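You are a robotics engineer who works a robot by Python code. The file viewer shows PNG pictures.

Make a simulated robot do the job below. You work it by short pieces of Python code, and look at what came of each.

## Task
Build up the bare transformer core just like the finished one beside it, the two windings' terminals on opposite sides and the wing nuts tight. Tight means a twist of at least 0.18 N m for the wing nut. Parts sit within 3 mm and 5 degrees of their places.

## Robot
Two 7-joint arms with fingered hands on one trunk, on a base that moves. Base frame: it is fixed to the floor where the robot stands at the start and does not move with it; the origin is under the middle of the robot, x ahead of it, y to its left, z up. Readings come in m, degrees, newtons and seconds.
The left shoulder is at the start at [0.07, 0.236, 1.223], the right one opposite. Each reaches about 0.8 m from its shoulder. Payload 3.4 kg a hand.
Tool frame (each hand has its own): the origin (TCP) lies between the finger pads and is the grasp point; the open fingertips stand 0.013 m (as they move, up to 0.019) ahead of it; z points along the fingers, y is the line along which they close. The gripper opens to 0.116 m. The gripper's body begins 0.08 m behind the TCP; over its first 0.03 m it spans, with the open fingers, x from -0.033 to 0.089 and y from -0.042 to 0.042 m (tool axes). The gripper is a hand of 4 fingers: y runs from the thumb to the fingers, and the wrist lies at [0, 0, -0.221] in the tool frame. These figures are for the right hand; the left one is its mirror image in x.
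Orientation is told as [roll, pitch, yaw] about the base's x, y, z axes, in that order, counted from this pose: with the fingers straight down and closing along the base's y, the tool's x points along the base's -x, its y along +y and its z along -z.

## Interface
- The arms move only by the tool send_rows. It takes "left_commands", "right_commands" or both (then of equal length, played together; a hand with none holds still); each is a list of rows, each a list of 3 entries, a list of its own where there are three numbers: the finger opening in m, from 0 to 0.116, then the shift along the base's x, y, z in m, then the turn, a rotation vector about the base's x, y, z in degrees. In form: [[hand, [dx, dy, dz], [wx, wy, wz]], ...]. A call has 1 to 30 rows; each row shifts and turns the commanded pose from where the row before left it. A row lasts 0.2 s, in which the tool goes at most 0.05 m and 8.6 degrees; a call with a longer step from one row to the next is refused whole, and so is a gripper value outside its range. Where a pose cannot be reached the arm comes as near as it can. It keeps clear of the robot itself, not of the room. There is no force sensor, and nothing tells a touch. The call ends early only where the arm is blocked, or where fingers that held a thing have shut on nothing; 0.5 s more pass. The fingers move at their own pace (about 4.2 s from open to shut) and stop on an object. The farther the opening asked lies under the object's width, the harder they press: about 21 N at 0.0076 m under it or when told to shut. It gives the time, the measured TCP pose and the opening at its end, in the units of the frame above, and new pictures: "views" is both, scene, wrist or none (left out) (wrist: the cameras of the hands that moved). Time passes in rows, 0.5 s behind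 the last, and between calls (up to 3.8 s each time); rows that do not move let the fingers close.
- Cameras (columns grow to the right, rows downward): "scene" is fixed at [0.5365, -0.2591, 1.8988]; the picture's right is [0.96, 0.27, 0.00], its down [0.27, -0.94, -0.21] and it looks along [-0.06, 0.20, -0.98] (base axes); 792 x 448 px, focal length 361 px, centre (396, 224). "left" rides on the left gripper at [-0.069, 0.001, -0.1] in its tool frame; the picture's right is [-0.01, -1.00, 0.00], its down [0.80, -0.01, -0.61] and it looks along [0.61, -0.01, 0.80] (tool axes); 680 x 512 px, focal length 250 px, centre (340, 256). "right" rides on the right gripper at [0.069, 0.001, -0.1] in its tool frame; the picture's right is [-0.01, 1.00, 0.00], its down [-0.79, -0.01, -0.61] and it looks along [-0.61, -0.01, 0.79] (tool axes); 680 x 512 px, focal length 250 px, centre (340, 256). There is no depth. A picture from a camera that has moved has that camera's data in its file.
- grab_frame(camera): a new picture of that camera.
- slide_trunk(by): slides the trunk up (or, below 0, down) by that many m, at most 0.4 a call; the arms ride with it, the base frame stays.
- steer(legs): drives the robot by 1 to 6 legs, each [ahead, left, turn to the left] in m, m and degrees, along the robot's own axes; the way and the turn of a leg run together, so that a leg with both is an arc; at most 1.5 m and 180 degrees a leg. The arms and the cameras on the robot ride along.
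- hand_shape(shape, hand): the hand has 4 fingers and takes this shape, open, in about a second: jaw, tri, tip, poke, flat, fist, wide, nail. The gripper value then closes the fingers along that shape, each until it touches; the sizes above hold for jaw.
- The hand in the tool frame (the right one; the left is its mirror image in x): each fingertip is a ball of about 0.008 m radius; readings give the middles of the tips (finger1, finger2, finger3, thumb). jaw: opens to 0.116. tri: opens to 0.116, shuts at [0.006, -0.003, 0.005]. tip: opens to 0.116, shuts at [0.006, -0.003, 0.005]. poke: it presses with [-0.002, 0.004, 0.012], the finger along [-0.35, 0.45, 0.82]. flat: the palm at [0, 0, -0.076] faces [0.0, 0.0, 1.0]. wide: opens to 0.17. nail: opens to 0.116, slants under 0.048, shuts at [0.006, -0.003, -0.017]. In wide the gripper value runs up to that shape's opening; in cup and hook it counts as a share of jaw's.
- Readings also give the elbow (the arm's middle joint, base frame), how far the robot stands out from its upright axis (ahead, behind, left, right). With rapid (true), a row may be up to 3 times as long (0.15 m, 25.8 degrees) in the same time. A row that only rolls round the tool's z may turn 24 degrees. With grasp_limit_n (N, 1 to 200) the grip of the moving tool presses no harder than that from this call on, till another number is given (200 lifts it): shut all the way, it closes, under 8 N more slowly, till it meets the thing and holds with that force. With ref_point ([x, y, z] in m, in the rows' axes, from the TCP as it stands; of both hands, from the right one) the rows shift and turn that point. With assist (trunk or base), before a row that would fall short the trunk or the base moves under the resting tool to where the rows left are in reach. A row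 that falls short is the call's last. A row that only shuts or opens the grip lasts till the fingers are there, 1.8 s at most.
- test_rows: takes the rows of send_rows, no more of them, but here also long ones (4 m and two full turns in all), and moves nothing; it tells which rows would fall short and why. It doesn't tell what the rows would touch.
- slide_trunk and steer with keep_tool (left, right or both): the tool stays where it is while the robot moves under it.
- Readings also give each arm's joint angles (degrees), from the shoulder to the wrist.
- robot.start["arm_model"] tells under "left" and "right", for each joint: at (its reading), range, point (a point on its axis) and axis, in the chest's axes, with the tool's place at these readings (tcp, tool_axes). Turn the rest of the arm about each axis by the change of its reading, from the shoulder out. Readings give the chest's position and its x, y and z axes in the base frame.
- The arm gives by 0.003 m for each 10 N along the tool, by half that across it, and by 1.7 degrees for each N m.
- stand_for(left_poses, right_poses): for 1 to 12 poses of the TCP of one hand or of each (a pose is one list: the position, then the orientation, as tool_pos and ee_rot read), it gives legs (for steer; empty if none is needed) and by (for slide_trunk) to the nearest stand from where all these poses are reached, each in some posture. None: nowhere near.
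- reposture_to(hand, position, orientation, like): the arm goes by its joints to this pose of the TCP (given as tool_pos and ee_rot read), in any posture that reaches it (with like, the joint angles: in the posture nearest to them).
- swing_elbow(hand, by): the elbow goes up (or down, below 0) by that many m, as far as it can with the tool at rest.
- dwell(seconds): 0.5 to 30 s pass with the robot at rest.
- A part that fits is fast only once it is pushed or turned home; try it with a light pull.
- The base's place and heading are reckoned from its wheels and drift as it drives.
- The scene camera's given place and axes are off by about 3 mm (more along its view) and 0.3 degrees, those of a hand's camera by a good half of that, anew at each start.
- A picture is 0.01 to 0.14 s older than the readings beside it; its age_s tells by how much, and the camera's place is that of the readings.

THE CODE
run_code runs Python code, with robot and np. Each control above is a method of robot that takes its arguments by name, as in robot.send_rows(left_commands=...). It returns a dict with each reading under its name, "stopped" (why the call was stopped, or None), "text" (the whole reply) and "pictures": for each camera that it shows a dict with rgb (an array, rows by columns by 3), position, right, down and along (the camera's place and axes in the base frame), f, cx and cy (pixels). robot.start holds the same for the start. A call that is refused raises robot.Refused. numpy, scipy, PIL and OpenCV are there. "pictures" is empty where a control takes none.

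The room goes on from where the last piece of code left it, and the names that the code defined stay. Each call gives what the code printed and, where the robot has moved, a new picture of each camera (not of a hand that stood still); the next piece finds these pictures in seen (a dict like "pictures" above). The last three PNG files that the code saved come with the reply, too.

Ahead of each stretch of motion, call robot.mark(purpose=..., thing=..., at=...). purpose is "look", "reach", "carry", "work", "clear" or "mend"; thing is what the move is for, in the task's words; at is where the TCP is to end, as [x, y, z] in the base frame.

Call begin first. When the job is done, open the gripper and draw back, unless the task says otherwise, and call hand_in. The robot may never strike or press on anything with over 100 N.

Request:
begin()

```text
The code runs in /workdir/runs/start0.
clock: 0.0
left_tool_pos: [0.4113, 0.0262, 1.0392]
left_ee_rot: [0.1, 0.0, 0.0]
left_opening: 0.1159
left_shape: jaw
left_fingertips: [[-0.0184, 0.0662, 0.0047], [0.0189, 0.0666, 0.005], [0.0191, -0.0654, 0.005], [-0.0186, -0.0662, 0.0054]]
left_joint angles: [83.2, 22.7, -76.4, 104.7, -93.5, 102.2, -9.2]
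left_elbow: [0.331, 0.315, 1.201]
right_tool_pos: [0.3927, -0.372, 1.0856]
right_ee_rot: [0.1, 0.1, 0.0]
right_opening: 0.1158
right_shape: jaw
right_fingertips: [[0.0192, 0.0663, 0.0049], [-0.019, 0.0662, 0.0054], [-0.0187, -0.0659, 0.0055], [0.0188, -0.0658, 0.0051]]
right_joint angles: [-7.1, 109.7, 13.0, 115.5, 109.9, -86.3, -61.7]
right_elbow: [0.1107, -0.4905, 1.3196]
trunk travel left (down, up): [-0.73, 0.21]
robot x, y, heading: [-0.0005, 0.0022, -0.1]
stands out: [0.506, 0.263, 0.375, 0.566]
chest position: [0.0017, -0.0023, 1.2228]
chest axes: [[1.0, 0.0, -0.0024], [0.0, 1.0, 0.0012], [0.0024, -0.0012, 1.0]]
at 0 s; pictures: scene, right, left
```

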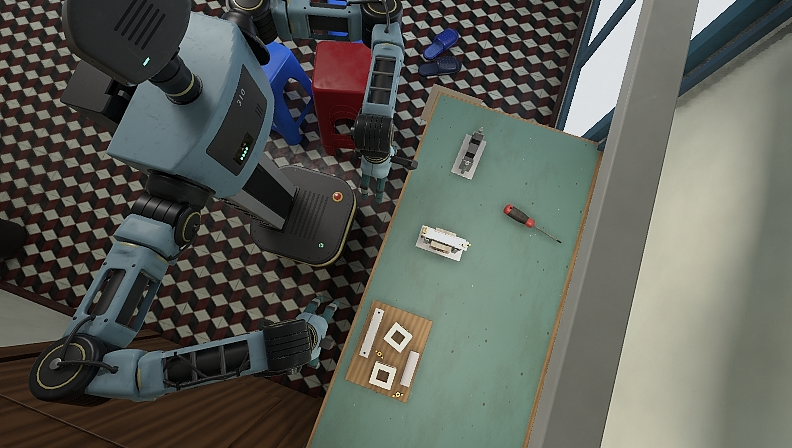

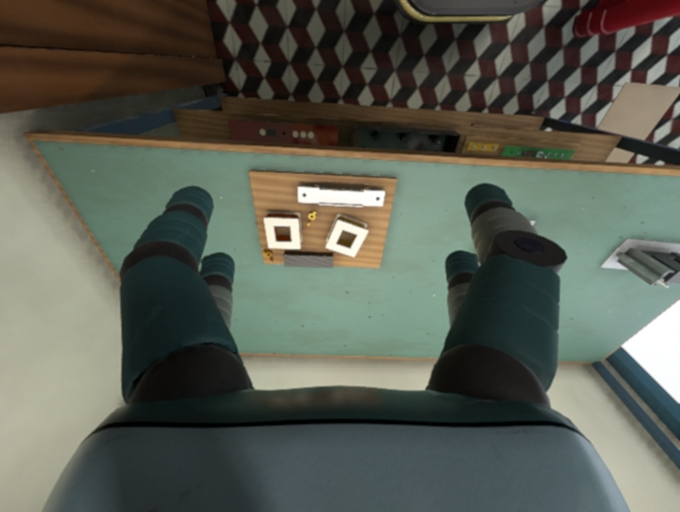

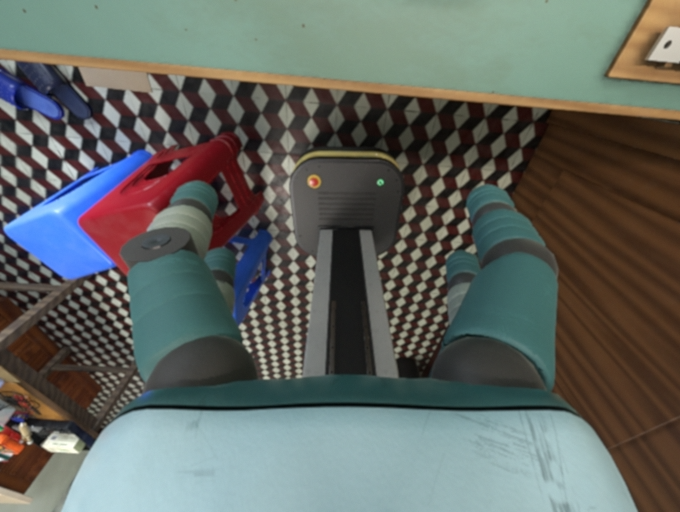

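```python
import cv2, json
from PIL import Image
print(robot.start.keys())
print(robot.start["arm_model"])
for k,p in robot.start["pictures"].items():
    print(k, {a:(b if a!='rgb' else b.shape) for a,b in p.items()})
def crop(p,box,s,name,interp=cv2.INTER_CUBIC):
    x0,y0,x1,y1=box
    im=p['rgb'] if isinstance(p,dict) else p
    c=cv2.resize(np.ascontiguousarray(im[y0:y1,x0:x1]),None,fx=s,fy=s,interpolation=interp)
    Image.fromarray(np.clip(c,0,255).astype(np.uint8)).save(name)
P0=robot.start["pictures"]
crop(P0['scene'],(335,290,445,415),8,'a.png')
crop(P0['scene'],(400,110,510,275),7,'b.png')
crop(P0['right'],(235,160,410,280),7,'c.png')
```

```text
dict_keys(['stopped', 'text', 'clock', 'left_tool_pos', 'left_ee_rot', 'left_opening', 'left_shape', 'left_fingertips', 'left_joint angles', 'left_elbow', 'right_tool_pos', 'right_ee_rot', 'right_opening', 'right_shape', 'right_fingertips', 'right_joint angles', 'right_elbow', 'trunk travel left (down, up)', 'robot x, y, heading', 'stands out', 'chest position', 'chest axes', 'pictures', 'arm_model'])
{'left': {'at': [83.23, 22.71, -76.38, 104.68, -93.54, 102.17, -9.18], 'range': [[-66.0, 170.0], [-23.0, 147.0], [-147.0, 147.0], [2.0, 144.0], [-164.0, 164.0], [-115.0, 115.0], [-172.0, 172.0]], 'point': [[0.0671, 0.1707, 0.0], [0.0671, 0.2376, 0.0], [0.1422, 0.2692, -0.0088], [0.3291, 0.3174, -0.0238], [0.3725, 0.2279, -0.0047], [0.4044, 0.0288, 0.0391], [0.4047, 0.0287, -0.0159]], 'axis': [[0.0, -1.0, 0.0012], [0.1156, 0.0012, 0.9933], [-0.9163, -0.3859, 0.1071], [-0.022, -0.2185, -0.9756], [-0.1547, 0.9648, -0.2126], [0.9872, 0.1594, 0.0054], [-0.0056, 0.0009, 1.0]], 'slides': [False, False, False, False, False, False, False], 'tcp': [0.4056, 0.0286, -0.1823], 'tool_axes': [[-1.0, 0.0001, -0.0056], [0.0001, 1.0, -0.0009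], [0.0056, -0.0009, -1.0]]}, 'right': {'at': [-7.07, 109.74, 12.99, 115.48, 109.94, -86.32, -61.68], 'range': [[-66.0, 170.0], [-23.0, 147.0], [-147.0, 147.0], [2.0, 144.0], [-164.0, 164.0], [-115.0, 115.0], [-172.0, 172.0]], 'point': [[0.0671, -0.1677, 0.0005], [0.0671, -0.2346, 0.0005], [0.0704, -0.3118, 0.0281], [0.1067, -0.4898, 0.0952], [0.2053, -0.4672, 0.0991], [0.3867, -0.3695, 0.0864], [0.3869, -0.3696, 0.0314]], 'axis': [[0.0, -1.0, 0.0012], [-0.9927, 0.0001, 0.1208], [0.0408, -0.9408, 0.3364], [-0.1124, 0.3302, 0.9372], [0.8787, 0.4734, -0.0614], [0.4745, -0.8803, 0.0032], [0.0039, -0.0015, -1.0]], 'slides': [False, False, False, False, False, False, False], 'tcp': [0.3875, -0.3698, -0.135], 'tool_axes': [[-1.0, -0.0001, -0.0039], [-0.0001, 1.0, -0.0015], [0.0039, -0.0015, -1.0]]}}
scene {'position': array([ 0.5365, -0.2591,  1.8988]), 'right': array([0.9615, 0.2749, 0.    ]), 'down': array([ 0.269 , -0.941 , -0.2054]), 'along': array([-0.0565,  0.1975, -0.9787]), 'f': 360.6, 'cx': 396.0, 'cy': 224.0, 'age_s': 0.078, 'rgb': (448, 792, 3)}
right {'position': array([ 0.3238, -0.3716,  1.1857]), 'right': array([6.9e-03, 1.0e+00, 9.0e-04]), 'down': array([ 0.7948, -0.006 ,  0.6068]), 'along': array([ 0.6068, -0.0035, -0.7948]), 'f': 250.4, 'cx': 340.0, 'cy': 256.0, 'age_s': 0.032, 'rgb': (512, 680, 3)}
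left {'position': array([0.4788, 0.0254, 1.139 ]), 'right': array([ 0.0086, -1.    , -0.0025]), 'down': array([-0.7954, -0.0084,  0.606 ]), 'along': array([-0.606 , -0.0032, -0.7955]), 'f': 250.4, 'cx': 340.0, 'cy': 256.0, 'age_s': 0.057, 'rgb': (512, 680, 3)}
at 0 s; pictures: a.png, b.png, c.png
```

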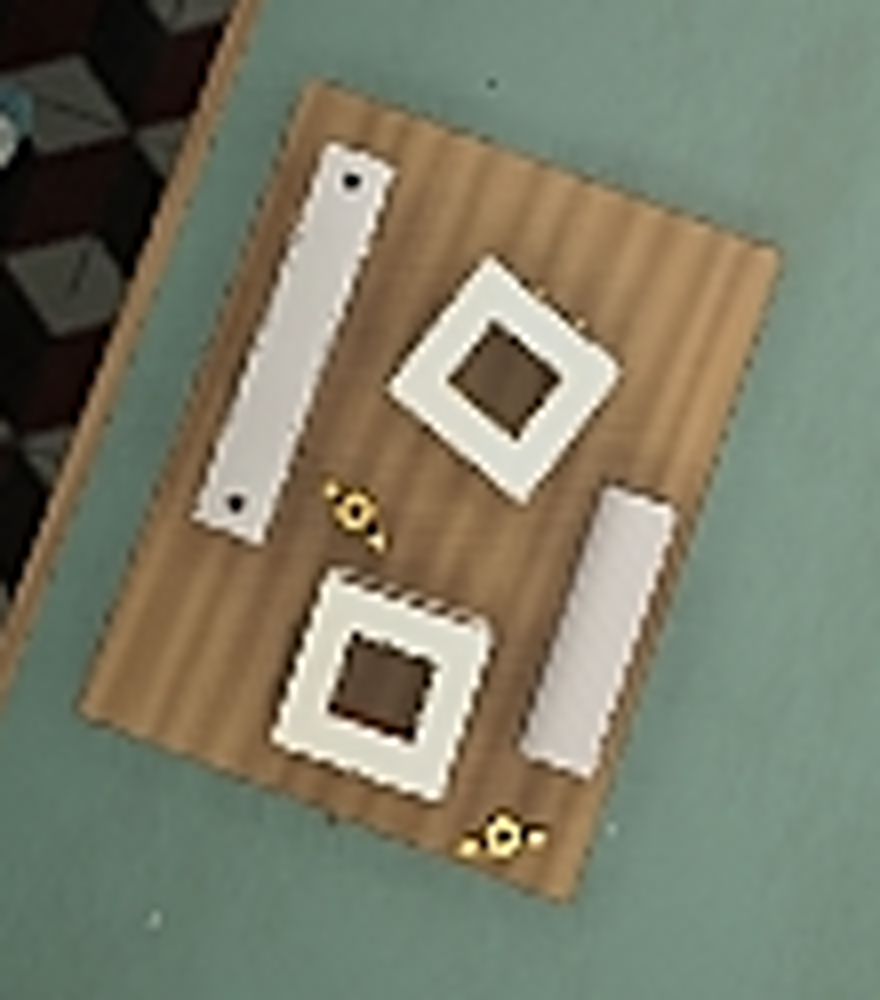

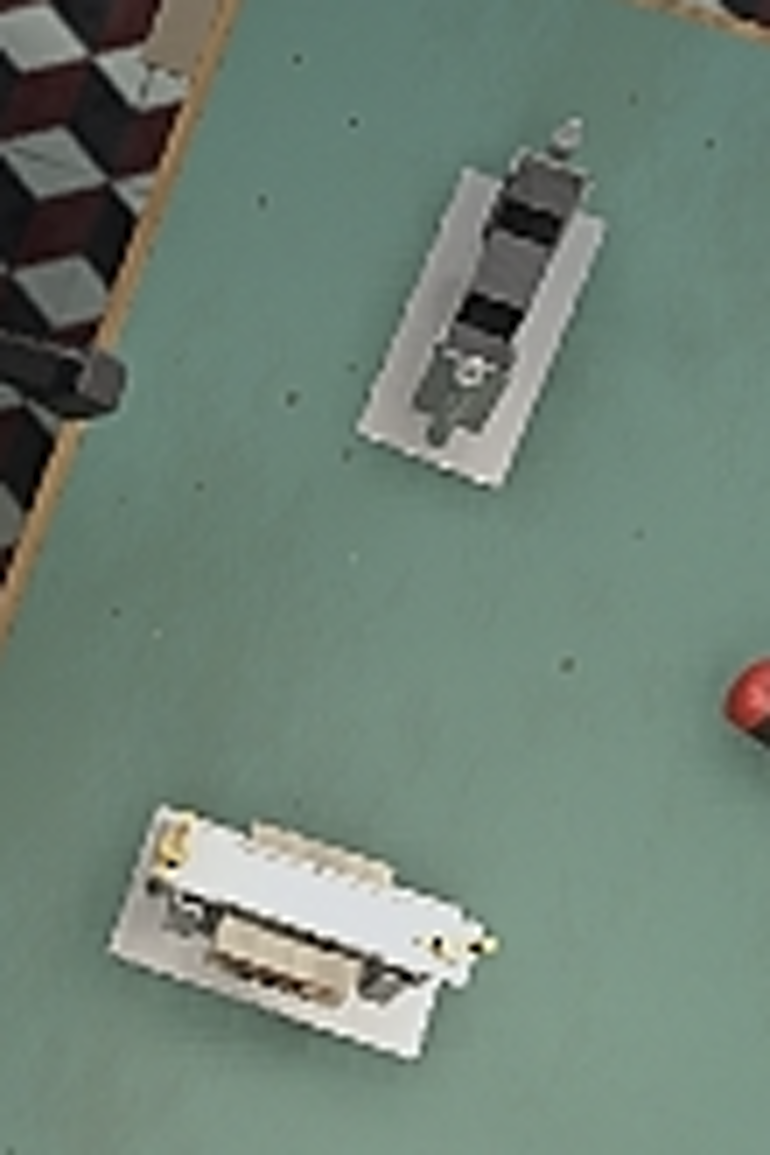

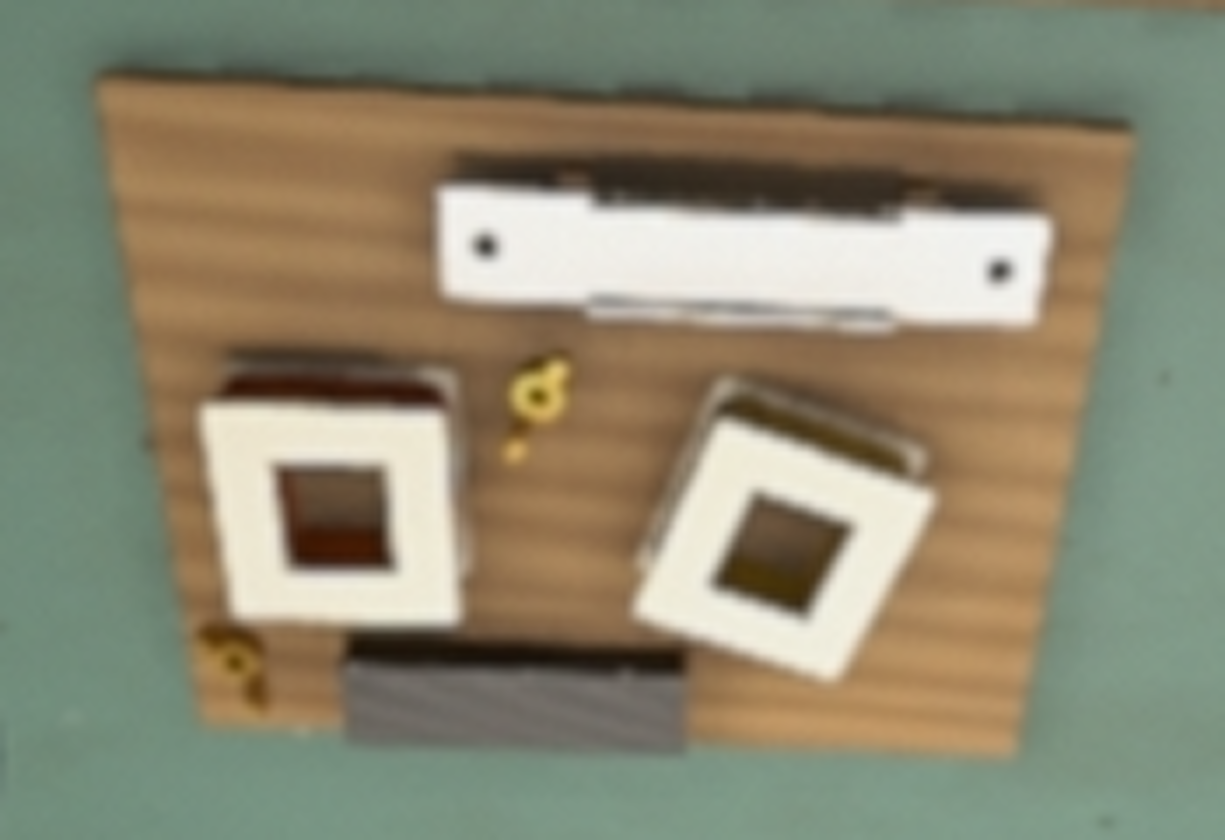

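```python
np.set_printoptions(precision=4,suppress=True)
def ray(p,u,v):
    d=np.array(p['along'])+np.array(p['right'])*(u-p['cx'])/p['f']+np.array(p['down'])*(v-p['cy'])/p['f']
    return np.array(p['position']),d/np.linalg.norm(d)
def onz(p,u,v,z):
    o,d=ray(p,u,v); return o+d*(z-o[2])/d[2]
def proj(p,X):
    X=np.asarray(X,float)-np.array(p['position'])
    z=X@np.array(p['along'])
    return np.stack([p['cx']+p['f']*(X@np.array(p['right']))/z,p['cy']+p['f']*(X@np.array(p['down']))/z],-1)
def tri(obs):
    A=np.zeros((3,3));b=np.zeros(3)
    for p,u,v in obs:
        o,d=ray(p,u,v);M=np.eye(3)-np.outer(d,d);A+=M;b+=M@o
    X=np.linalg.solve(A,b)
    return X,[np.round(proj(p,X)-[u,v],2).tolist() for p,u,v in obs]
def cp(box,s,x,y):  # crop coords -> continuous pixel coords (pixel centre = +0.5)
    return box[0]+x/s, box[1]+y/s
S=P0['scene'];R=P0['right']
bs=(335,290);br=(235,160)
pairs={'board near-left':((312,78),(1135,130)),'board near-right':((78,712),(98,78)),'board far-right':((570,903),(203,724)),'board far-left':((783,251),(1015,755)),
'hole L':((351,181),(999,271)),'hole R':((236,503),(485,245)),
'nut1':((355,511),(538,396)),'nut2':((503,836),(235,662)),
'A1':((490,254),(937,490)),'A2':((387,386),(722,414)),'A3':((524,506),(632,612)),'A4':((624,370),(835,684)),
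'B1':((333,568),(445,405)),'B2':((271,745),(200,402)),'B3':((440,803),(233,621)),'B4':((495,628),(462,624)),
'Y1':((610,483),(686,675)),'Y2':((520,755),(346,663)),'Y3':((590,780),(350,745)),'Y4':((678,506),(686,752))}
for k,(a,b) in pairs.items():
    print(k,*tri([(S,*cp(bs,8,*a)),(R,*cp(br,7,*b))]))
crop(R,(590,225,680,305),10,'a.png')
crop(S,(408,215,478,270),14,'b.png')
crop(S,(440,120,500,185),14,'c.png')
```

```text
board near-left [ 0.4726 -0.278   0.7819] [[0.02, 0.15], [0.27, -0.14]]
board near-right [ 0.4559 -0.5149  0.7913] [[-0.11, 0.14], [0.29, 0.06]]
board far-right [ 0.6434 -0.5276  0.7904] [[-0.06, 0.09], [0.13, 0.01]]
board far-left [ 0.6597 -0.2901  0.7871] [[-0.01, 0.12], [0.17, -0.04]]
hole L [ 0.4984 -0.3098  0.8023] [[0.02, 0.3], [0.51, -0.2]]
hole R [ 0.4904 -0.4293  0.8046] [[-0.1, 0.28], [0.49, -0.03]]
nut1 [ 0.5324 -0.4208  0.7993] [[-0.08, 0.24], [0.4, -0.04]]
nut2 [ 0.6137 -0.5107  0.8   ] [[-0.07, 0.11], [0.17, 0.01]]
A1 [ 0.5549 -0.3209  0.8075] [[-0.0, 0.44], [0.69, -0.2]]
A2 [ 0.5315 -0.375   0.8104] [[-0.05, 0.32], [0.51, -0.1]]
A3 [ 0.5902 -0.4001  0.8106] [[-0.02, -0.0], [0.0, 0.0]]
A4 [ 0.6122 -0.3457  0.8133] [[-0.03, 0.26], [0.38, -0.08]]
B1 [ 0.5303 -0.4414  0.8075] [[-0.22, 0.62], [1.05, -0.05]]
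B2 [ 0.5263 -0.5011  0.8126] [[0.02, -0.08], [-0.15, -0.01]]
B3 [ 0.5885 -0.5029  0.8159] [[-0.09, 0.16], [0.26, 0.01]]
B4 [ 0.5913 -0.4433  0.8138] [[-0.15, 0.43], [0.65, -0.04]]
Y1 [ 0.6186 -0.386   0.8006] [[-0.06, 0.29], [0.42, -0.07]]
Y2 [ 0.6122 -0.481   0.8029] [[0.15, -0.47], [-0.7, 0.02]]
Y3 [ 0.6379 -0.4821  0.807 ] [[0.05, -0.21], [-0.3, 0.01]]
Y4 [ 0.6441 -0.3866  0.8033] [[-0.06, 0.29], [0.4, -0.06]]
at 0 s; pictures: a.png, b.png, c.png
```

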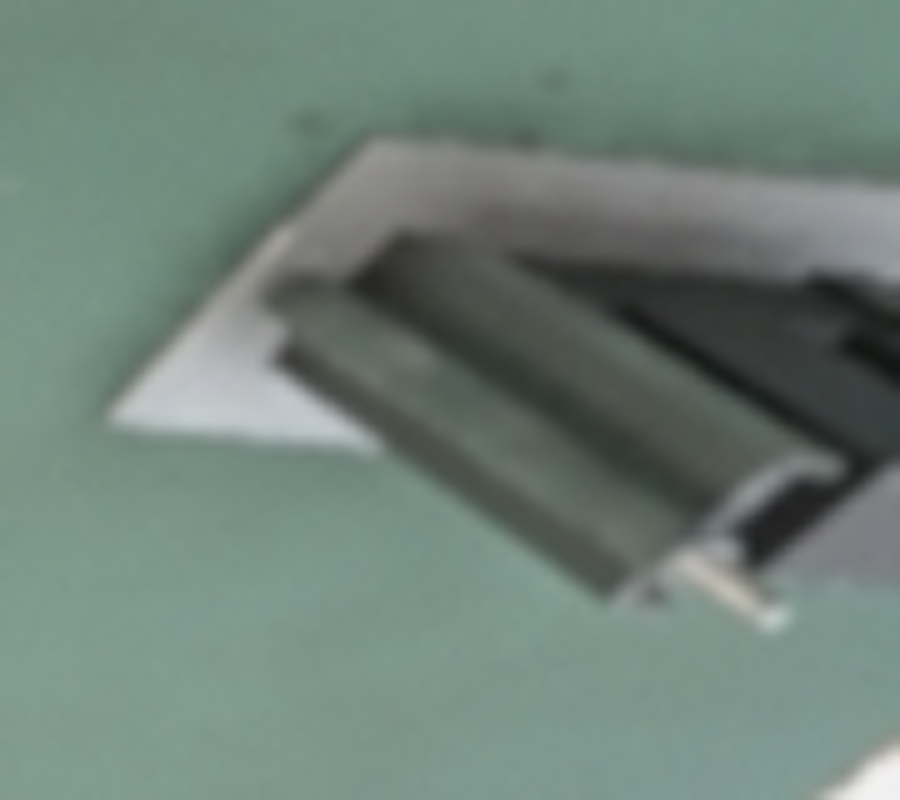

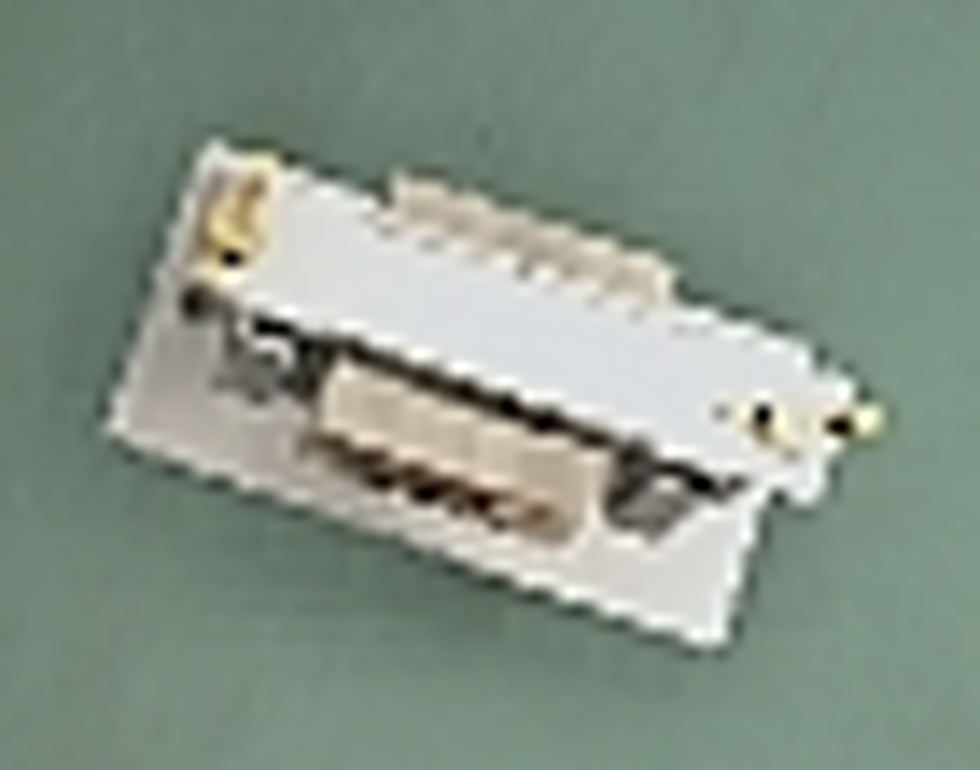

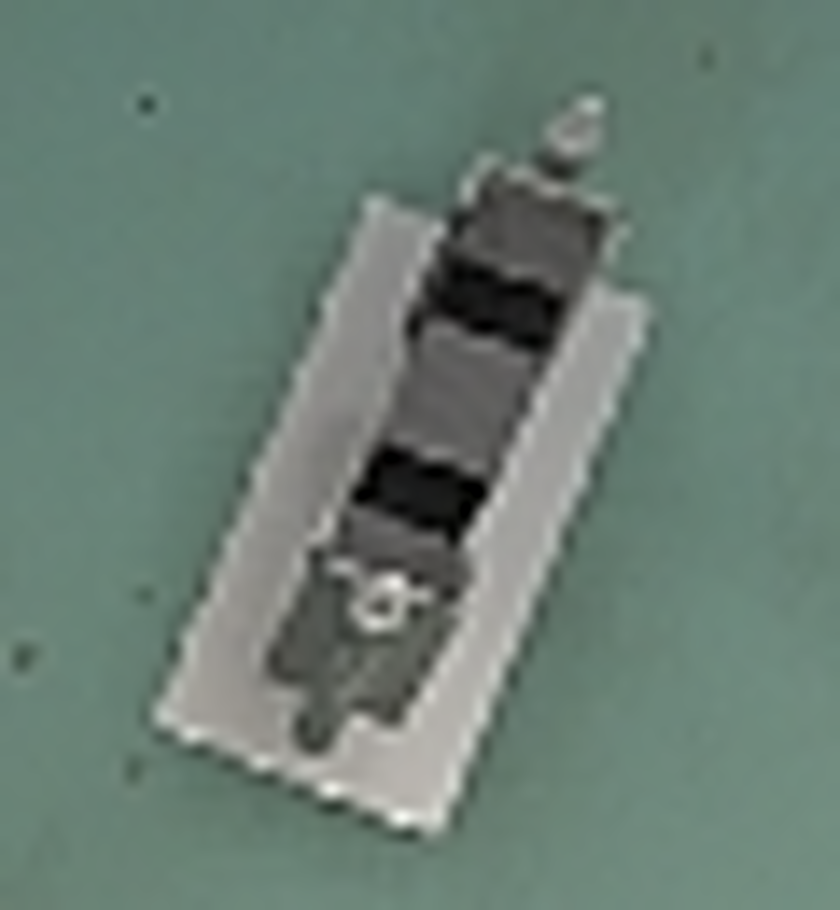

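```python
bc=(440,120);ba=(590,225)
for k,(a,b) in {'plate nr':((155,720),(368,137)),'plate fr':((440,835),(108,420)),'stud R top':((385,590),(775,618))}.items():
    print(k,*tri([(S,*cp(bc,14,*a)),(R,*cp(ba,10,*b))]))
for k,a in {'nr':(155,720),'fr':(440,835),'fl':(652,300),'nl':(372,195)}.items():
    print(k,onz(S,*cp(bc,14,*a),0.787))
for z in (0.85,0.86,0.87,0.88):
    print(z,onz(S,*cp(bc,14,470,400),z),onz(S,*cp(bc,14,385,590),z),onz(S,*cp(bc,14,590,105),z))
bf=(408,215)
for k,a in {'nr':(105,432),'fr':(722,648),'nl':(210,145)}.items():
    print('fin',k,onz(S,*cp(bf,14,*a),0.787))
for k,a in {'nut near':(232,225),'nut far':(805,420)}.items():
    print('fin',k,onz(S,*cp(bf,14,*a),0.875))
# bench edges
for uv in [(435,86),(310,440),(600,148),(522,447)]:
    print(onz(S,*uv,0.783))
fr=[robot.grab_frame(camera='scene') for i in range(6)]
print(fr[0]['text'])
ims=np.array([f['pictures']['scene']['rgb'] for f in fr]).astype(float)
print(ims.std(0).mean())
crop(ims.mean(0),(360,315,425,405),12,'a.png',cv2.INTER_LANCZOS4)
crop(ims.mean(0),(408,215,478,270),14,'b.png',cv2.INTER_NEAREST)
```

```text
plate nr [0.5969 0.1859 0.7779] [[0.0, 0.0], [0.07, -0.0]]
plate fr [0.6669 0.1761 0.7805] [[-0.11, -0.14], [-0.27, 0.15]]
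stud R top [0.6315 0.1894 0.8761] [[-0.12, -0.14], [-0.38, 0.17]]
nr [0.5964 0.1823 0.787 ]
fr [0.6666 0.1732 0.787 ]
fl [0.6838 0.3161 0.787 ]
nl [0.6138 0.324  0.787 ]
0.85 [0.6419 0.2492 0.85  ] [0.6343 0.2005 0.85  ] [0.6514 0.3256 0.85  ]
0.86 [0.6409 0.2443 0.86  ] [0.6334 0.1961 0.86  ] [0.6503 0.32   0.86  ]
0.87 [0.6399 0.2395 0.87  ] [0.6325 0.1917 0.87  ] [0.6492 0.3145 0.87  ]
0.88 [0.6389 0.2346 0.88  ] [0.6315 0.1873 0.88  ] [0.6481 0.3089 0.88  ]
fin nr [ 0.5497 -0.0849  0.787 ]
fin fr [ 0.6931 -0.0938  0.787 ]
fin nl [ 0.5552 -0.0156  0.787 ]
fin nut near [ 0.5625 -0.0499  0.875 ]
fin nut far [ 0.6858 -0.0569  0.875 ]
[0.4678 0.469  0.783 ]
[ 0.4102 -0.6963  0.783 ]
[1.0503 0.3986 0.783 ]
[ 0.9864 -0.5501  0.783 ]
taken
0.6605864445281818
at 0 s; pictures: a.png, b.png
```

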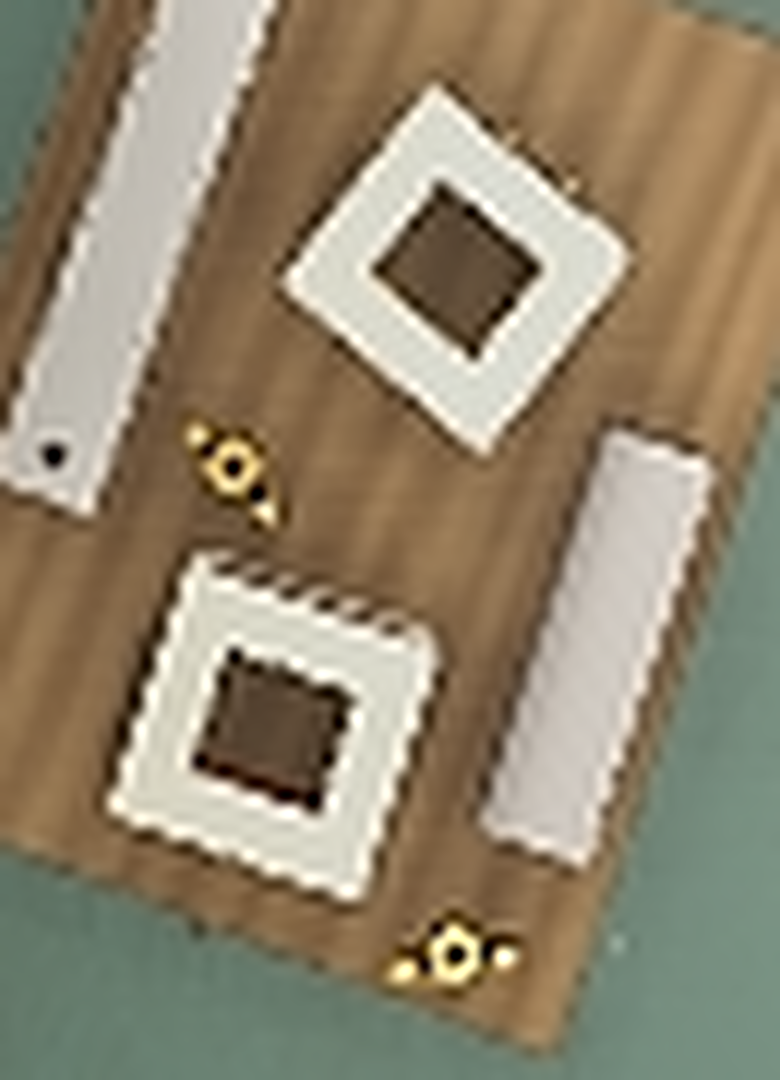

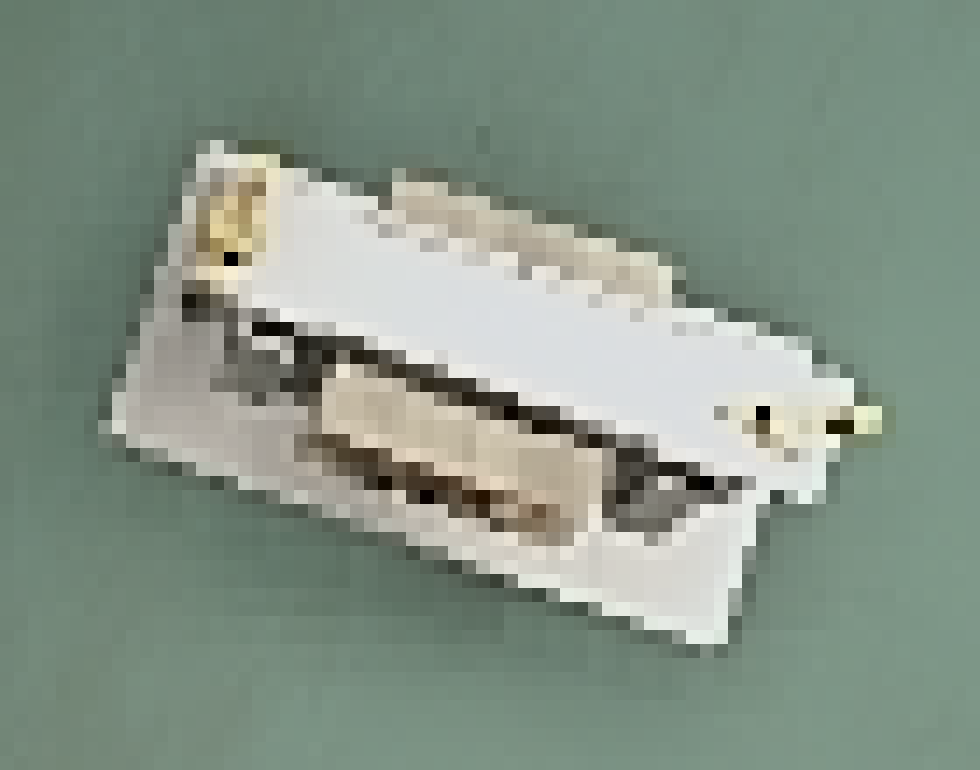

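```python
L=P0['left']
print(tri([(S,337.5,197.5),(L,314,182.5)]),tri([(S,321.5,245.5),(L,380.5,183)]))
for z in (0.1,0.15,0.2,0.25): print(z,onz(L,345,148,z),onz(R,470,23,z))
for uv in [(230,96),(400,108),(540,118)]: print('cab',onz(R,*uv,0),onz(R,*uv,0.1),onz(R,*uv,0.2))
crop(R,(160,0,680,190),3,'a.png')
crop(L,(0,0,680,300),2,'b.png')
def sf(**k):
    try:
        r=robot.stand_for(**k); print(r['text'] if r else r)
    except Exception as e: print('ERR',e)
parts=[[0.572,-0.36,0.80,0,0,0],[0.559,-0.472,0.80,0,0,0],[0.628,-0.434,0.8,0,0,90],[0.495,-0.37,0.8,0,0,90],[0.614,-0.511,0.8,0,0,0]]
core=[[0.64,0.25,0.82,0,0,90],[0.648,0.31,0.88,0,0,0],[0.648,0.31,0.92,0,0,0]]
sf(right_poses=parts);sf(right_poses=core);sf(right_poses=parts+core);sf(left_poses=parts+core);sf(right_poses=parts,left_poses=core)
```

```text
(array([0.1415, 0.1185, 0.2601]), [[-0.01, -0.0], [-0.01, -0.0]]) (array([ 0.1433, -0.1201,  0.2656]), [[0.13, 0.14], [-0.14, 0.23]])
0.1 [0.2205 0.0062 0.1   ] [0.2206 0.0448 0.1   ]
0.15 [0.2329 0.0071 0.15  ] [0.2253 0.0257 0.15  ]
0.2 [0.2454 0.008  0.2   ] [0.2301 0.0065 0.2   ]
0.25 [0.2578 0.009  0.25  ] [ 0.2348 -0.0127  0.25  ]
cab [ 0.4199 -0.8116  0.    ] [ 0.4118 -0.7745  0.1   ] [ 0.4037 -0.7374  0.2   ]
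cab [ 0.4664 -0.1252  0.    ] [ 0.4544 -0.146   0.1   ] [ 0.4423 -0.1668  0.2   ]
cab [0.5069 0.4674 0.    ] [0.4915 0.3966 0.1   ] [0.476  0.3259 0.2   ]
legs: [[0.15, -0.15, 0.0]]
by: 0.0
legs: [[0.15, 0.15, 0.0], [0.0, 0.0, 30.0]]
by: -0.1
legs: [[0.15, 0.0, 0.0], [0.0, 0.0, 60.0]]
by: -0.1
legs: [[0.15, -0.15, 0.0], [0.0, 0.0, -60.0]]
by: -0.1
legs: [[0.15, -0.075, 0.0]]
by: -0.1
at 0 s; pictures: scene, a.png, b.png
```

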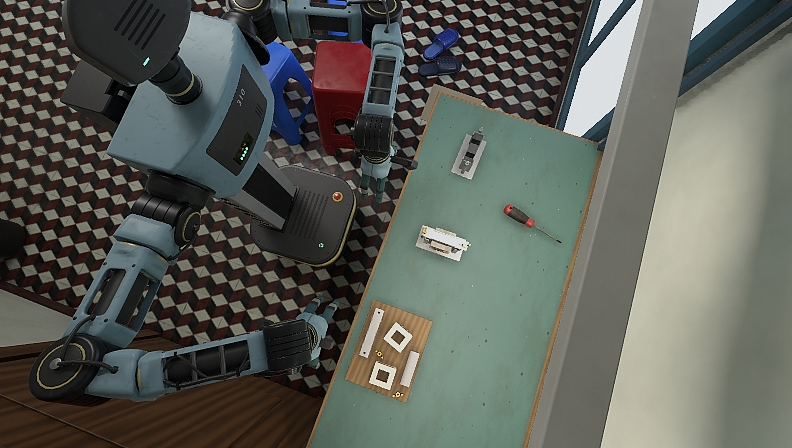

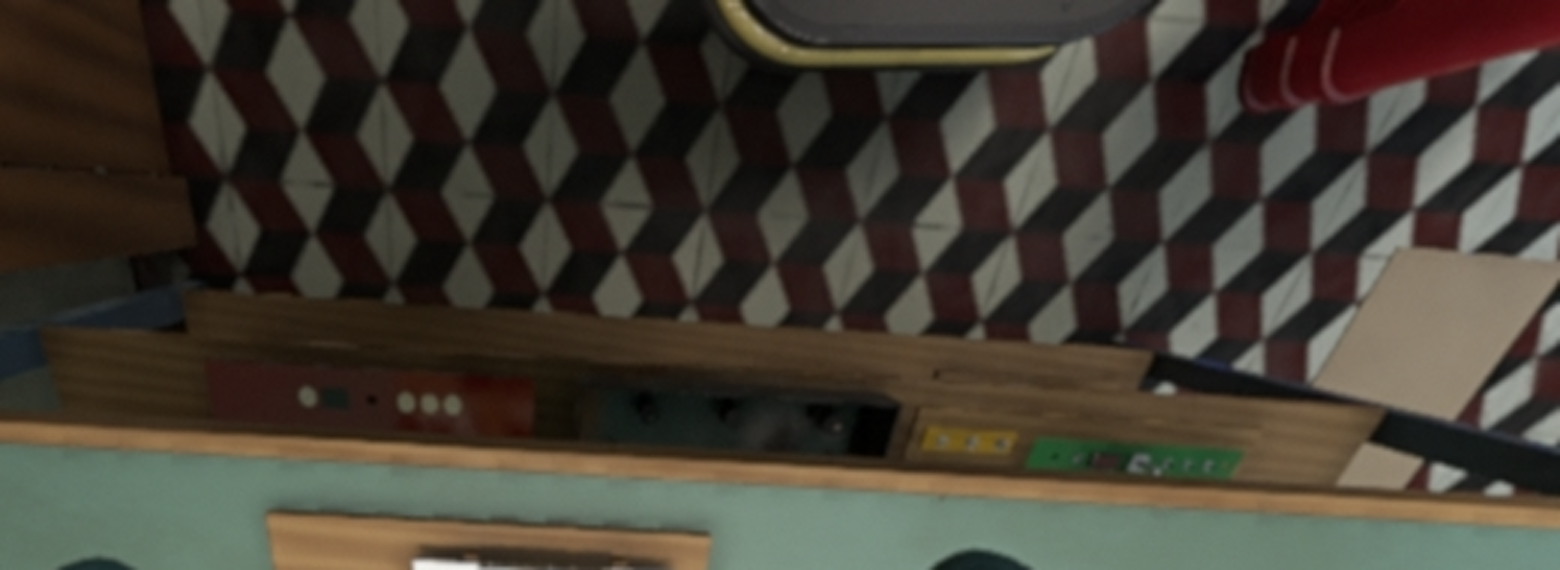

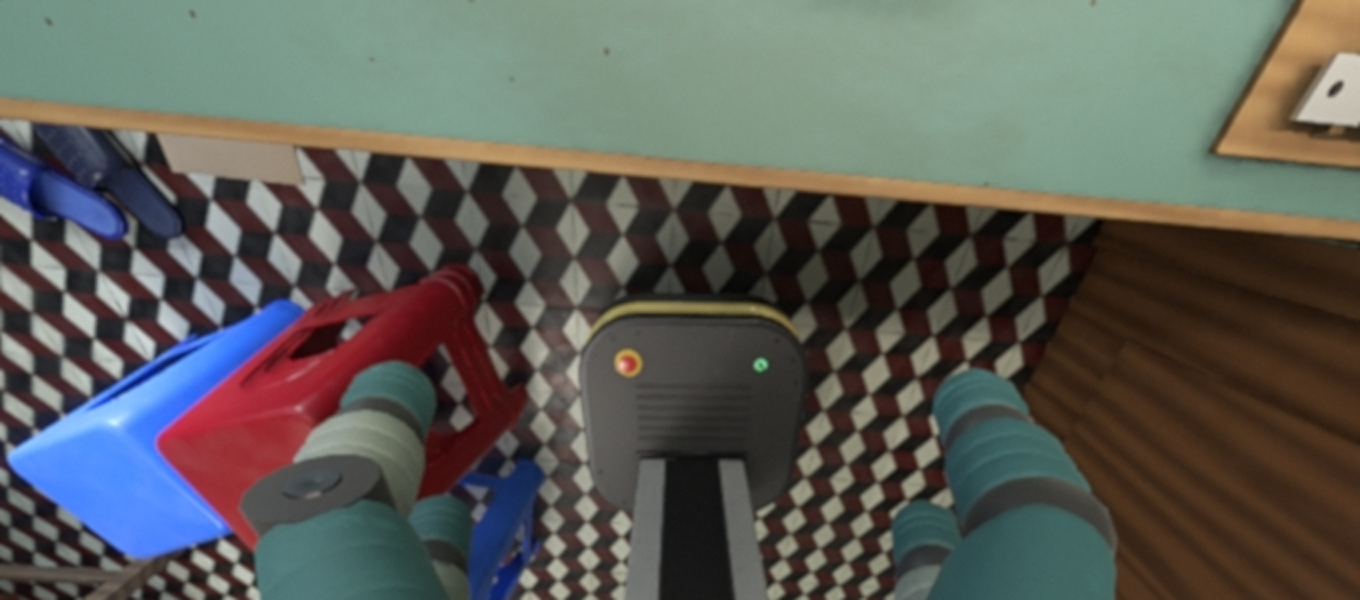

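```python
from scipy.spatial.transform import Rotation as Rot
from scipy.optimize import least_squares
AM=robot.start['arm_model']
R0=np.diag([-1.,1,-1])
def Rtool(rpy): return Rot.from_euler('xyz',rpy,degrees=True).as_matrix()@R0
def fk(h,q):
    m=AM[h];Rm=np.eye(3);t=np.zeros(3);pts=[]
    for i in range(7):
        a=np.array(m['axis'][i]);a/=np.linalg.norm(a);p=np.array(m['point'][i])
        pts.append(Rm@p+t)
        Ri=Rot.from_rotvec(a*np.radians(q[i]-m['at'][i])).as_matrix()
        t=Rm@(p-Ri@p)+t;Rm=Rm@Ri
    return Rm@np.array(m['tcp'])+t,Rm@np.array(m['tool_axes']).T,pts
def ik(h,stand,pos,rpy,q0=None,w=2e-5):
    m=AM[h];x,y,hd,dz=stand;Rb=Rot.from_euler('z',hd,degrees=True).as_matrix();c=np.array([x,y,1.2228+dz])
    pt=Rb.T@(np.array(pos)-c);Rt=Rb.T@(Rtool(rpy) if np.ndim(rpy)==1 else rpy)
    q0=np.array(m['at'] if q0 is None else q0,float);lo,hi=np.array(m['range']).T
    def f(q):
        p,Rq,_=fk(h,q);return np.r_[p-pt,0.2*Rot.from_matrix(Rq@Rt.T).as_rotvec(),w*(q-q0)]
    s=least_squares(f,np.clip(q0,lo+1,hi-1),bounds=(lo,hi))
    return s.x,np.linalg.norm(s.fun[:6]),Rb@fk(h,s.x)[2][3]+c
poses={'A':[0.572,-0.36,0.80,0,0,-23],'B':[0.559,-0.472,0.80,0,0,-2],'B90':[0.559,-0.472,0.80,0,0,88],'yoke':[0.628,-0.434,0.8,0,0,86],'clamp':[0.495,-0.37,0.8,0,0,86],'nut2':[0.614,-0.511,0.8,0,0,25],
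'core':[0.64,0.25,0.815,0,0,83],'studL':[0.648,0.31,0.875,0,0,83],'studLhi':[0.648,0.31,0.93,0,0,83],'mid':[0.64,-0.05,0.96,0,0,80]}
for st in [(0.11,0.03,45,-0.08),(0.11,0.05,35,-0.08),(0.11,0.04,40,0)]:
    print(st)
    for k,p in poses.items():
        q,e,el=ik('right',st,p[:3],p[3:]);print('  ',k,np.round(q),round(e,4),el.round(2))
```

```text
(0.11, 0.03, 45, -0.08)
   A [  29.  132. -103.  108.  135.  -28.  -79.] 0.0 [ 0.42 -0.31  1.28]
   B [  64.  136. -118.   84.  121.  -49. -112.] 0.0 [ 0.35 -0.35  1.21]
   B90 [-39. 115. -91.  84.  59.  48. -91.] 0.0 [ 0.55 -0.23  1.21]
   yoke [  83.  134. -112.   89.   90.  -63. -172.] 0.0256 [ 0.35 -0.36  1.15]
   clamp [ -19.  129.  -96.  117.   62.   27. -105.] 0.0 [ 0.52 -0.22  1.29]
   nut2 [  77.  126. -120.   61.  119.  -60. -145.] 0.0001 [ 0.39 -0.35  1.16]
   core [-66. 147.  36.  90. 115. -48. -89.] 0.0222 [ 0.58 -0.02  1.22]
   studL [-66. 147.  47.  85. 114. -57. -89.] 0.0399 [ 0.58 -0.02  1.22]
   studLhi [-66. 147.  55.  80. 114. -68. -90.] 0.0276 [ 0.58 -0.02  1.23]
   mid [  24.  124.  -34.  124.  114.  -69. -112.] 0.0 [ 0.47 -0.28  1.28]
(0.11, 0.05, 35, -0.08)
   A [ 14. 126. -82. 106. 134. -29. -75.] 0.0 [ 0.41 -0.32  1.28]
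   B [  34.  121. -102.   84.  141.  -40. -119.] 0.0 [ 0.38 -0.35  1.24]
   B90 [  72.  130. -110.   96.   90.  -55. -172.] 0.0372 [ 0.31 -0.38  1.18]
   yoke [  85.  121. -110.   86.   90.  -65. -172.] 0.0207 [ 0.35 -0.37  1.14]
   clamp [-27. 134. -79. 117.  53.  23. -93.] 0.0 [ 0.49 -0.23  1.29]
   nut2 [  19.  108.  -93.   60.  159.  -50. -157.] 0.0001 [ 0.44 -0.34  1.2 ]
   core [-66. 147.  42.  96. 109. -44. -89.] 0.0623 [ 0.56 -0.08  1.22]
   studL [-66. 147.  51.  92. 109. -50. -89.] 0.0824 [ 0.56 -0.08  1.23]
   studLhi [-66. 147.  59.  89. 110. -60. -90.] 0.0699 [ 0.56 -0.08  1.23]
   mid [  -0.  100.    2.  118.  100.  -87. -107.] 0.0 [ 0.48 -0.31  1.19]
(0.11, 0.04, 40, 0)
   A [ 11. 113. -92.  98. 146. -18. -85.] 0.0001 [ 0.47 -0.31  1.3 ]
   B [-62. 108. -61.  75.  57.  41.   3.] 0.0001 [ 0.53 -0.26  1.24]
   B90 [-54. 107. -65.  75.  52.  39. -85.] 0.0 [ 0.52 -0.27  1.25]
   yoke [  92.  121. -129.   79.   90.  -52. -172.] 0.0237 [ 0.38 -0.36  1.2 ]
   clamp [ -29.  116.  -78.  108.   72.   19. -111.] 0.0 [ 0.52 -0.26  1.31]
   nut2 [  68.  100. -147.   49.  164.  -46. -162.] 0.0014 [ 0.46 -0.33  1.21]
   core [-66. 147.  29.  98. 108. -31. -86.] 0.0834 [ 0.57 -0.06  1.3 ]
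   studL [-66. 147.  39.  94. 110. -39. -87.] 0.0903 [ 0.57 -0.05  1.3 ]
   studLhi [-66. 147.  46.  90. 111. -49. -89.] 0.0686 [ 0.57 -0.05  1.3 ]
   mid [ -31.   75.   30.  121.   78.  -95. -107.] 0.0 [ 0.48 -0.31  1.16]
at 0 s; pictures: none, as the robot has not moved
```

```python
def tobody(st,p):
    x,y,hd,dz=st;Rb=Rot.from_euler('z',hd,degrees=True).as_matrix()
    return np.r_[Rb.T@(np.array(p[:3])-[x,y,dz]),p[3]-hd]
def testseq(st,seq,h='right'):
    cur=np.r_[robot.start[h+'_tool_pos'],0.];rows=[]
    for p in seq:
        b=tobody(st,p);d=b-cur;cur=b
        rows.append([0.08,d[:3].tolist(),[0,0,float(d[3])]])
    try:
        r=robot.test_rows(**{h+'_commands':rows});return r
    except robot.Refused as e: return {'text':'REF '+str(e)}
A=[0.572,-0.36,0.80,-23];B=[0.559,-0.472,0.8,-2];Y=[0.628,-0.434,0.8,86];C=[0.64,0.25,0.815,83];SL=[0.648,0.31,0.88,83];N2=[0.614,-0.511,0.8,25];CL=[0.495,-0.37,0.8,86]
up=lambda p,z=0.94:[p[0],p[1],z,p[3]]
for st in [(0.11,0.03,45,-0.08),(0.11,0.05,35,-0.08),(0.11,0.04,45,0),(0.11,0.02,55,-0.08)]:
    print(st)
    r=testseq(st,[up(A),A,up(A),up(C),C,up(C),up(B),B,up(B),up(C),C]);print(r['text'])
    r=testseq(st,[up(A),up(C),up(Y),Y,up(Y),up(C),up(N2),N2]);print(r['text'])
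    r=testseq(st,[up(A),up(SL),SL,up(SL),up(CL),CL]);print(r['text'])
print(r.keys())
```

```text
(0.11, 0.03, 45, -0.08)
right hand would fall short: row 5, 6, 11 (row 5: joint 1, 2 at its end (1 is at the shoulder); short by 0.049 m and 0.0 degrees; another posture of the arm reaches the last pose; with assist the robot looks for a place from which the rows are in reach)
right fingertips at the last pose, as now bent (base frame): [[0.473, -0.178, 0.891], [0.503, -0.155, 0.891], [0.585, -0.259, 0.891], [0.555, -0.282, 0.891]]
right hand would fall short: row 3, 4, 5, 6 (row 3: joint 1, 7 at its end (1 is at the shoulder); short by 0.071 m and 0.0 degrees; another posture of the arm reaches the last pose; with assist the robot looks for a place from which the rows are in reach)
right fingertips at the last pose, as now bent (base frame): [[-0.023, -0.67, 0.876], [0.013, -0.683, 0.876], [-0.032, -0.807, 0.876], [-0.068, -0.794, 0.876]]
right hand would fall short: row 2, 3, 4, 5, 6 (row 2: joint 1, 2 at its end (1 is at the shoulder); short by 0.036 m and 5.0 degrees; another posture of the arm reaches the last pose; with assist the robot looks for a place from which the rows are in reach)
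right fingertips at the last pose, as now bent (base frame): [[-0.07, -0.517, 0.876], [-0.041, -0.492, 0.876], [0.046, -0.592, 0.876], [0.017, -0.617, 0.876]]
(0.11, 0.05, 35, -0.08)
every row is in reach
right fingertips at the last pose, as now bent (base frame): [[0.486, -0.11, 0.891], [0.511, -0.081, 0.891], [0.609, -0.17, 0.891], [0.584, -0.198, 0.891]]
right hand would fall short: row 3, 4, 5 (row 3: joint 7 at its end (1 is at the shoulder); short by 0.046 m and 0.0 degrees; another posture of the arm reaches the last pose; with assist the robot looks for a place from which the rows are in reach)
right fingertips at the last pose, as now bent (base frame): [[0.082, -0.68, 0.876], [0.12, -0.686, 0.876], [0.097, -0.816, 0.876], [0.06, -0.81, 0.876]]
right hand would fall short: row 5, 6 (row 5: joint 2 at its end (1 is at the shoulder); short by 0.101 m and 0.0 degrees; another posture of the arm reaches the last pose; with assist the robot looks for a place from which the rows are in reach)
right fingertips at the last pose, as now bent (base frame): [[0.01, -0.538, 0.876], [0.034, -0.508, 0.876], [0.136, -0.591, 0.876], [0.112, -0.621, 0.876]]
(0.11, 0.04, 45, 0)
every row is in reach
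right fingertips at the last pose, as now bent (base frame): [[0.466, -0.185, 0.811], [0.496, -0.162, 0.811], [0.577, -0.266, 0.811], [0.548, -0.289, 0.811]]
right hand would fall short: row 3, 4, 5, 6 (row 3: joint 7 at its end (1 is at the shoulder); short by 0.07 m and 0.0 degrees; another posture of the arm reaches the last pose; with assist the robot looks for a place from which the rows are in reach)
right fingertips at the last pose, as now bent (base frame): [[-0.03, -0.677, 0.796], [0.006, -0.69, 0.796], [-0.039, -0.814, 0.796], [-0.075, -0.801, 0.796]]
right hand would fall short: row 5, 6 (row 5: joint 2, 4 at its end (1 is at the shoulder); short by 0.179 m and 1.0 degrees; another posture of the arm reaches the last pose; with assist the robot looks for a place from which the rows are in reach)
right fingertips at the last pose, as now bent (base frame): [[-0.077, -0.524, 0.796], [-0.048, -0.499, 0.796], [0.039, -0.599, 0.796], [0.01, -0.624, 0.796]]
(0.11, 0.02, 55, -0.08)
every row is in reach
right fingertips at the last pose, as now bent (base frame): [[0.443, -0.252, 0.891], [0.477, -0.234, 0.891], [0.539, -0.351, 0.891], [0.505, -0.369, 0.891]]
right hand would fall short: row 3, 4, 5, 6 (row 3: joint 1, 7 at its end (1 is at the shoulder); short by 0.104 m and 0.0 degrees; another posture of the arm reaches the last pose; with assist the robot looks for a place from which the rows are in reach)
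right fingertips at the last pose, as now bent (base frame): [[-0.131, -0.65, 0.876], [-0.098, -0.669, 0.876], [-0.164, -0.784, 0.876], [-0.197, -0.765, 0.876]]
right hand would fall short: row 5, 6 (row 5: joint 4, 6 at its end (1 is at the shoulder); short by 0.362 m and 2.0 degrees; another posture of the arm reaches the last pose; with assist the robot looks for a place from which the rows are in reach)
right fingertips at the last pose, as now bent (base frame): [[-0.15, -0.492, 0.876], [-0.118, -0.472, 0.876], [-0.05, -0.585, 0.876], [-0.082, -0.605, 0.876]]
dict_keys(['stopped', 'text', 'right hand would fall short', 'right fingertips at the last pose, as now bent (base frame)', 'pictures'])
at 0 s; pictures: scene
```

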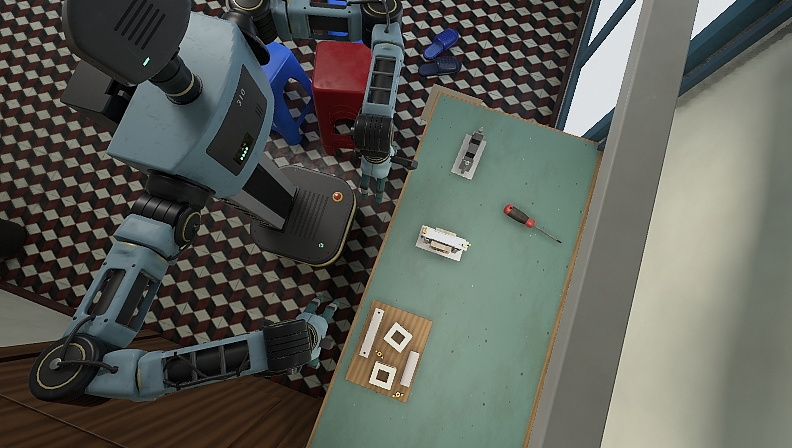

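```python
def ik2(h,stand,pos,rpy,q0,ez):
    m=AM[h];x,y,hd,dz=stand;Rb=Rot.from_euler('z',hd,degrees=True).as_matrix();c=np.array([x,y,1.2228+dz])
    pt=Rb.T@(np.array(pos)-c);Rt=Rb.T@(Rtool(rpy) if np.ndim(rpy)==1 else rpy)
    lo,hi=np.array(m['range']).T
    def f(q):
        p,Rq,pts=fk(h,q);return np.r_[p-pt,0.2*Rot.from_matrix(Rq@Rt.T).as_rotvec(),0.02*(pts[3][2]-ez)]
    s=least_squares(f,np.clip(q0,lo+1,hi-1),bounds=(lo,hi))
    return s.x,np.linalg.norm(s.fun[:6]),Rb@fk(h,s.x)[2][3]+c
poses={'Ahi':[0.53,-0.36,0.93,0,0,0],'A':[0.572,-0.36,0.80,0,0,-23],'B':[0.559,-0.472,0.80,0,0,-2],'yoke':[0.628,-0.434,0.8,0,0,-94],'clamp':[0.495,-0.37,0.8,0,0,-94],'nut2':[0.614,-0.511,0.8,0,0,25],
'mid':[0.70,-0.05,0.95,0,0,30],'core':[0.64,0.25,0.815,0,0,83],'studL':[0.648,0.31,0.875,0,0,0],'studLhi':[0.648,0.31,0.93,0,0,0]}
for st in [(0.12,0.05,35,-0.05),(0.12,0.06,28,-0.05),(0.12,0.04,40,0),(0.13,0.06,32,0)]:
    print(st)
    for k,p in poses.items():
        q,e,el=ik2('right',st,p[:3],p[3:],np.array([20,60,10,90,100,-70,-60.]),-0.09);print('  ',k,np.round(q),round(e,4),el.round(2))
```

```text
(0.12, 0.05, 35, -0.05)
   Ahi [ 72. 147. -92. 119.  98. -73. -84.] 0.0026 [ 0.24 -0.36  1.24]
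   A [ 113.  141. -120.  105.   69.  -80.  -62.] 0.0 [ 0.27 -0.36  1.08]
   B [ 114.  140. -115.   83.   72.  -80. -104.] 0.0 [ 0.28 -0.36  1.08]
   yoke [-60.  51.  58.  79.  73. -80.  -5.] 0.0 [ 0.34 -0.36  1.08]
   clamp [  87.  147. -119.  115.   79.  -61.    9.] 0.0001 [ 0.23 -0.37  1.17]
   nut2 [ -56.   54.   61.   59.   73.  -80. -140.] 0.0 [ 0.36 -0.36  1.08]
   mid [  22.   67.  -10.  106.   73. -109.  -66.] 0.0 [ 0.51 -0.27  1.08]
   core [ 68.  26. -81.  71.  72. -83. -93.] 0.0 [ 0.56 -0.04  1.08]
   studL [ 68.  10. -62.  54.  58. -95. -17.] 0.0 [0.53 0.03 1.08]
   studLhi [  67.    6.  -47.   57.   47. -107.  -20.] 0.0 [0.53 0.04 1.08]
(0.12, 0.06, 28, -0.05)
   Ahi [ 116.  140. -102.  119.   75. -104.  -83.] 0.0 [ 0.23 -0.37  1.08]
   A [ 118.  131. -127.  103.   69.  -80.  -59.] 0.0 [ 0.27 -0.37  1.08]
   B [ 119.  131. -121.   83.   72.  -80. -102.] 0.0 [ 0.28 -0.38  1.08]
   yoke [-50.  60.  48.  77.  73. -80.  -3.] 0.0 [ 0.34 -0.37  1.08]
   clamp [ 111.  147. -121.  115.   66.  -81.    7.] 0.0 [ 0.2  -0.36  1.08]
   nut2 [ -45.   62.   48.   58.   73.  -80. -138.] 0.0 [ 0.35 -0.37  1.08]
   mid [  43.   61.  -30.  100.   71. -109.  -67.] 0.0 [ 0.5  -0.26  1.08]
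   core [ 70.  15. -82.  62.  72. -83. -98.] 0.0 [ 0.54 -0.03  1.08]
   studL [ 66.  -7. -47.  40.  40. -97. -28.] 0.0 [0.49 0.05 1.08]
   studLhi [  63.  -17.  -15.   44.    7. -108.  -38.] 0.0 [0.46 0.08 1.08]
(0.12, 0.04, 40, 0)
   Ahi [  52.  147. -102.  119.  107.  -47.  -88.] 0.0004 [ 0.3  -0.34  1.35]
   A [ 111.  145. -126.  100.   68.  -71.  -63.] 0.0 [ 0.29 -0.35  1.13]
   B [ 112.  143. -121.   77.   76.  -70. -107.] 0.0 [ 0.3  -0.36  1.13]
   yoke [-63.  48.  53.  73.  77. -70.  -7.] 0.0 [ 0.36 -0.35  1.13]
   clamp [  86.  147. -129.  109.   78.  -51.   10.] 0.0001 [ 0.26 -0.37  1.22]
   nut2 [ -59.   53.   52.   51.   83.  -69. -144.] 0.0 [ 0.38 -0.35  1.13]
   mid [ 138.   91. -147.  109.   87.  -82.  -62.] 0.0001 [ 0.52 -0.29  1.22]
   core [ 69.  30. -91.  70.  77. -73. -91.] 0.0 [ 0.57 -0.03  1.13]
   studL [ 69.  18. -75.  56.  69. -85. -13.] 0.0 [0.55 0.02 1.13]
   studLhi [ 67.  18. -63.  61.  62. -96. -13.] 0.0 [0.55 0.02 1.13]
(0.13, 0.06, 32, 0)
   Ahi [ 102.  147. -105.  119.   77.  -87.  -85.] 0.0001 [ 0.23 -0.36  1.17]
   A [ 114.  136. -131.   99.   68.  -70.  -61.] 0.0 [ 0.29 -0.36  1.13]
   B [ 116.  134. -126.   77.   76.  -70. -105.] 0.0 [ 0.3  -0.36  1.13]
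   yoke [-56.  57.  44.  72.  77. -70.  -6.] 0.0 [ 0.35 -0.36  1.13]
   clamp [ 102.  147. -128.  109.   68.  -65.    7.] 0.0 [ 0.22 -0.36  1.16]
   nut2 [ -51.   61.   42.   51.   83.  -69. -143.] 0.0 [ 0.38 -0.35  1.13]
   mid [ 24.  68. -21. 105.  72. -99. -66.] 0.0 [ 0.5  -0.28  1.13]
   core [ 70.  20. -94.  65.  78. -73. -94.] 0.0 [ 0.56 -0.03  1.13]
   studL [ 69.   7. -76.  50.  67. -85. -17.] 0.0 [0.53 0.03 1.13]
   studLhi [ 68.   7. -62.  55.  58. -96. -17.] 0.0 [0.54 0.03 1.13]
at 0 s; pictures: none, as the robot has not moved
```

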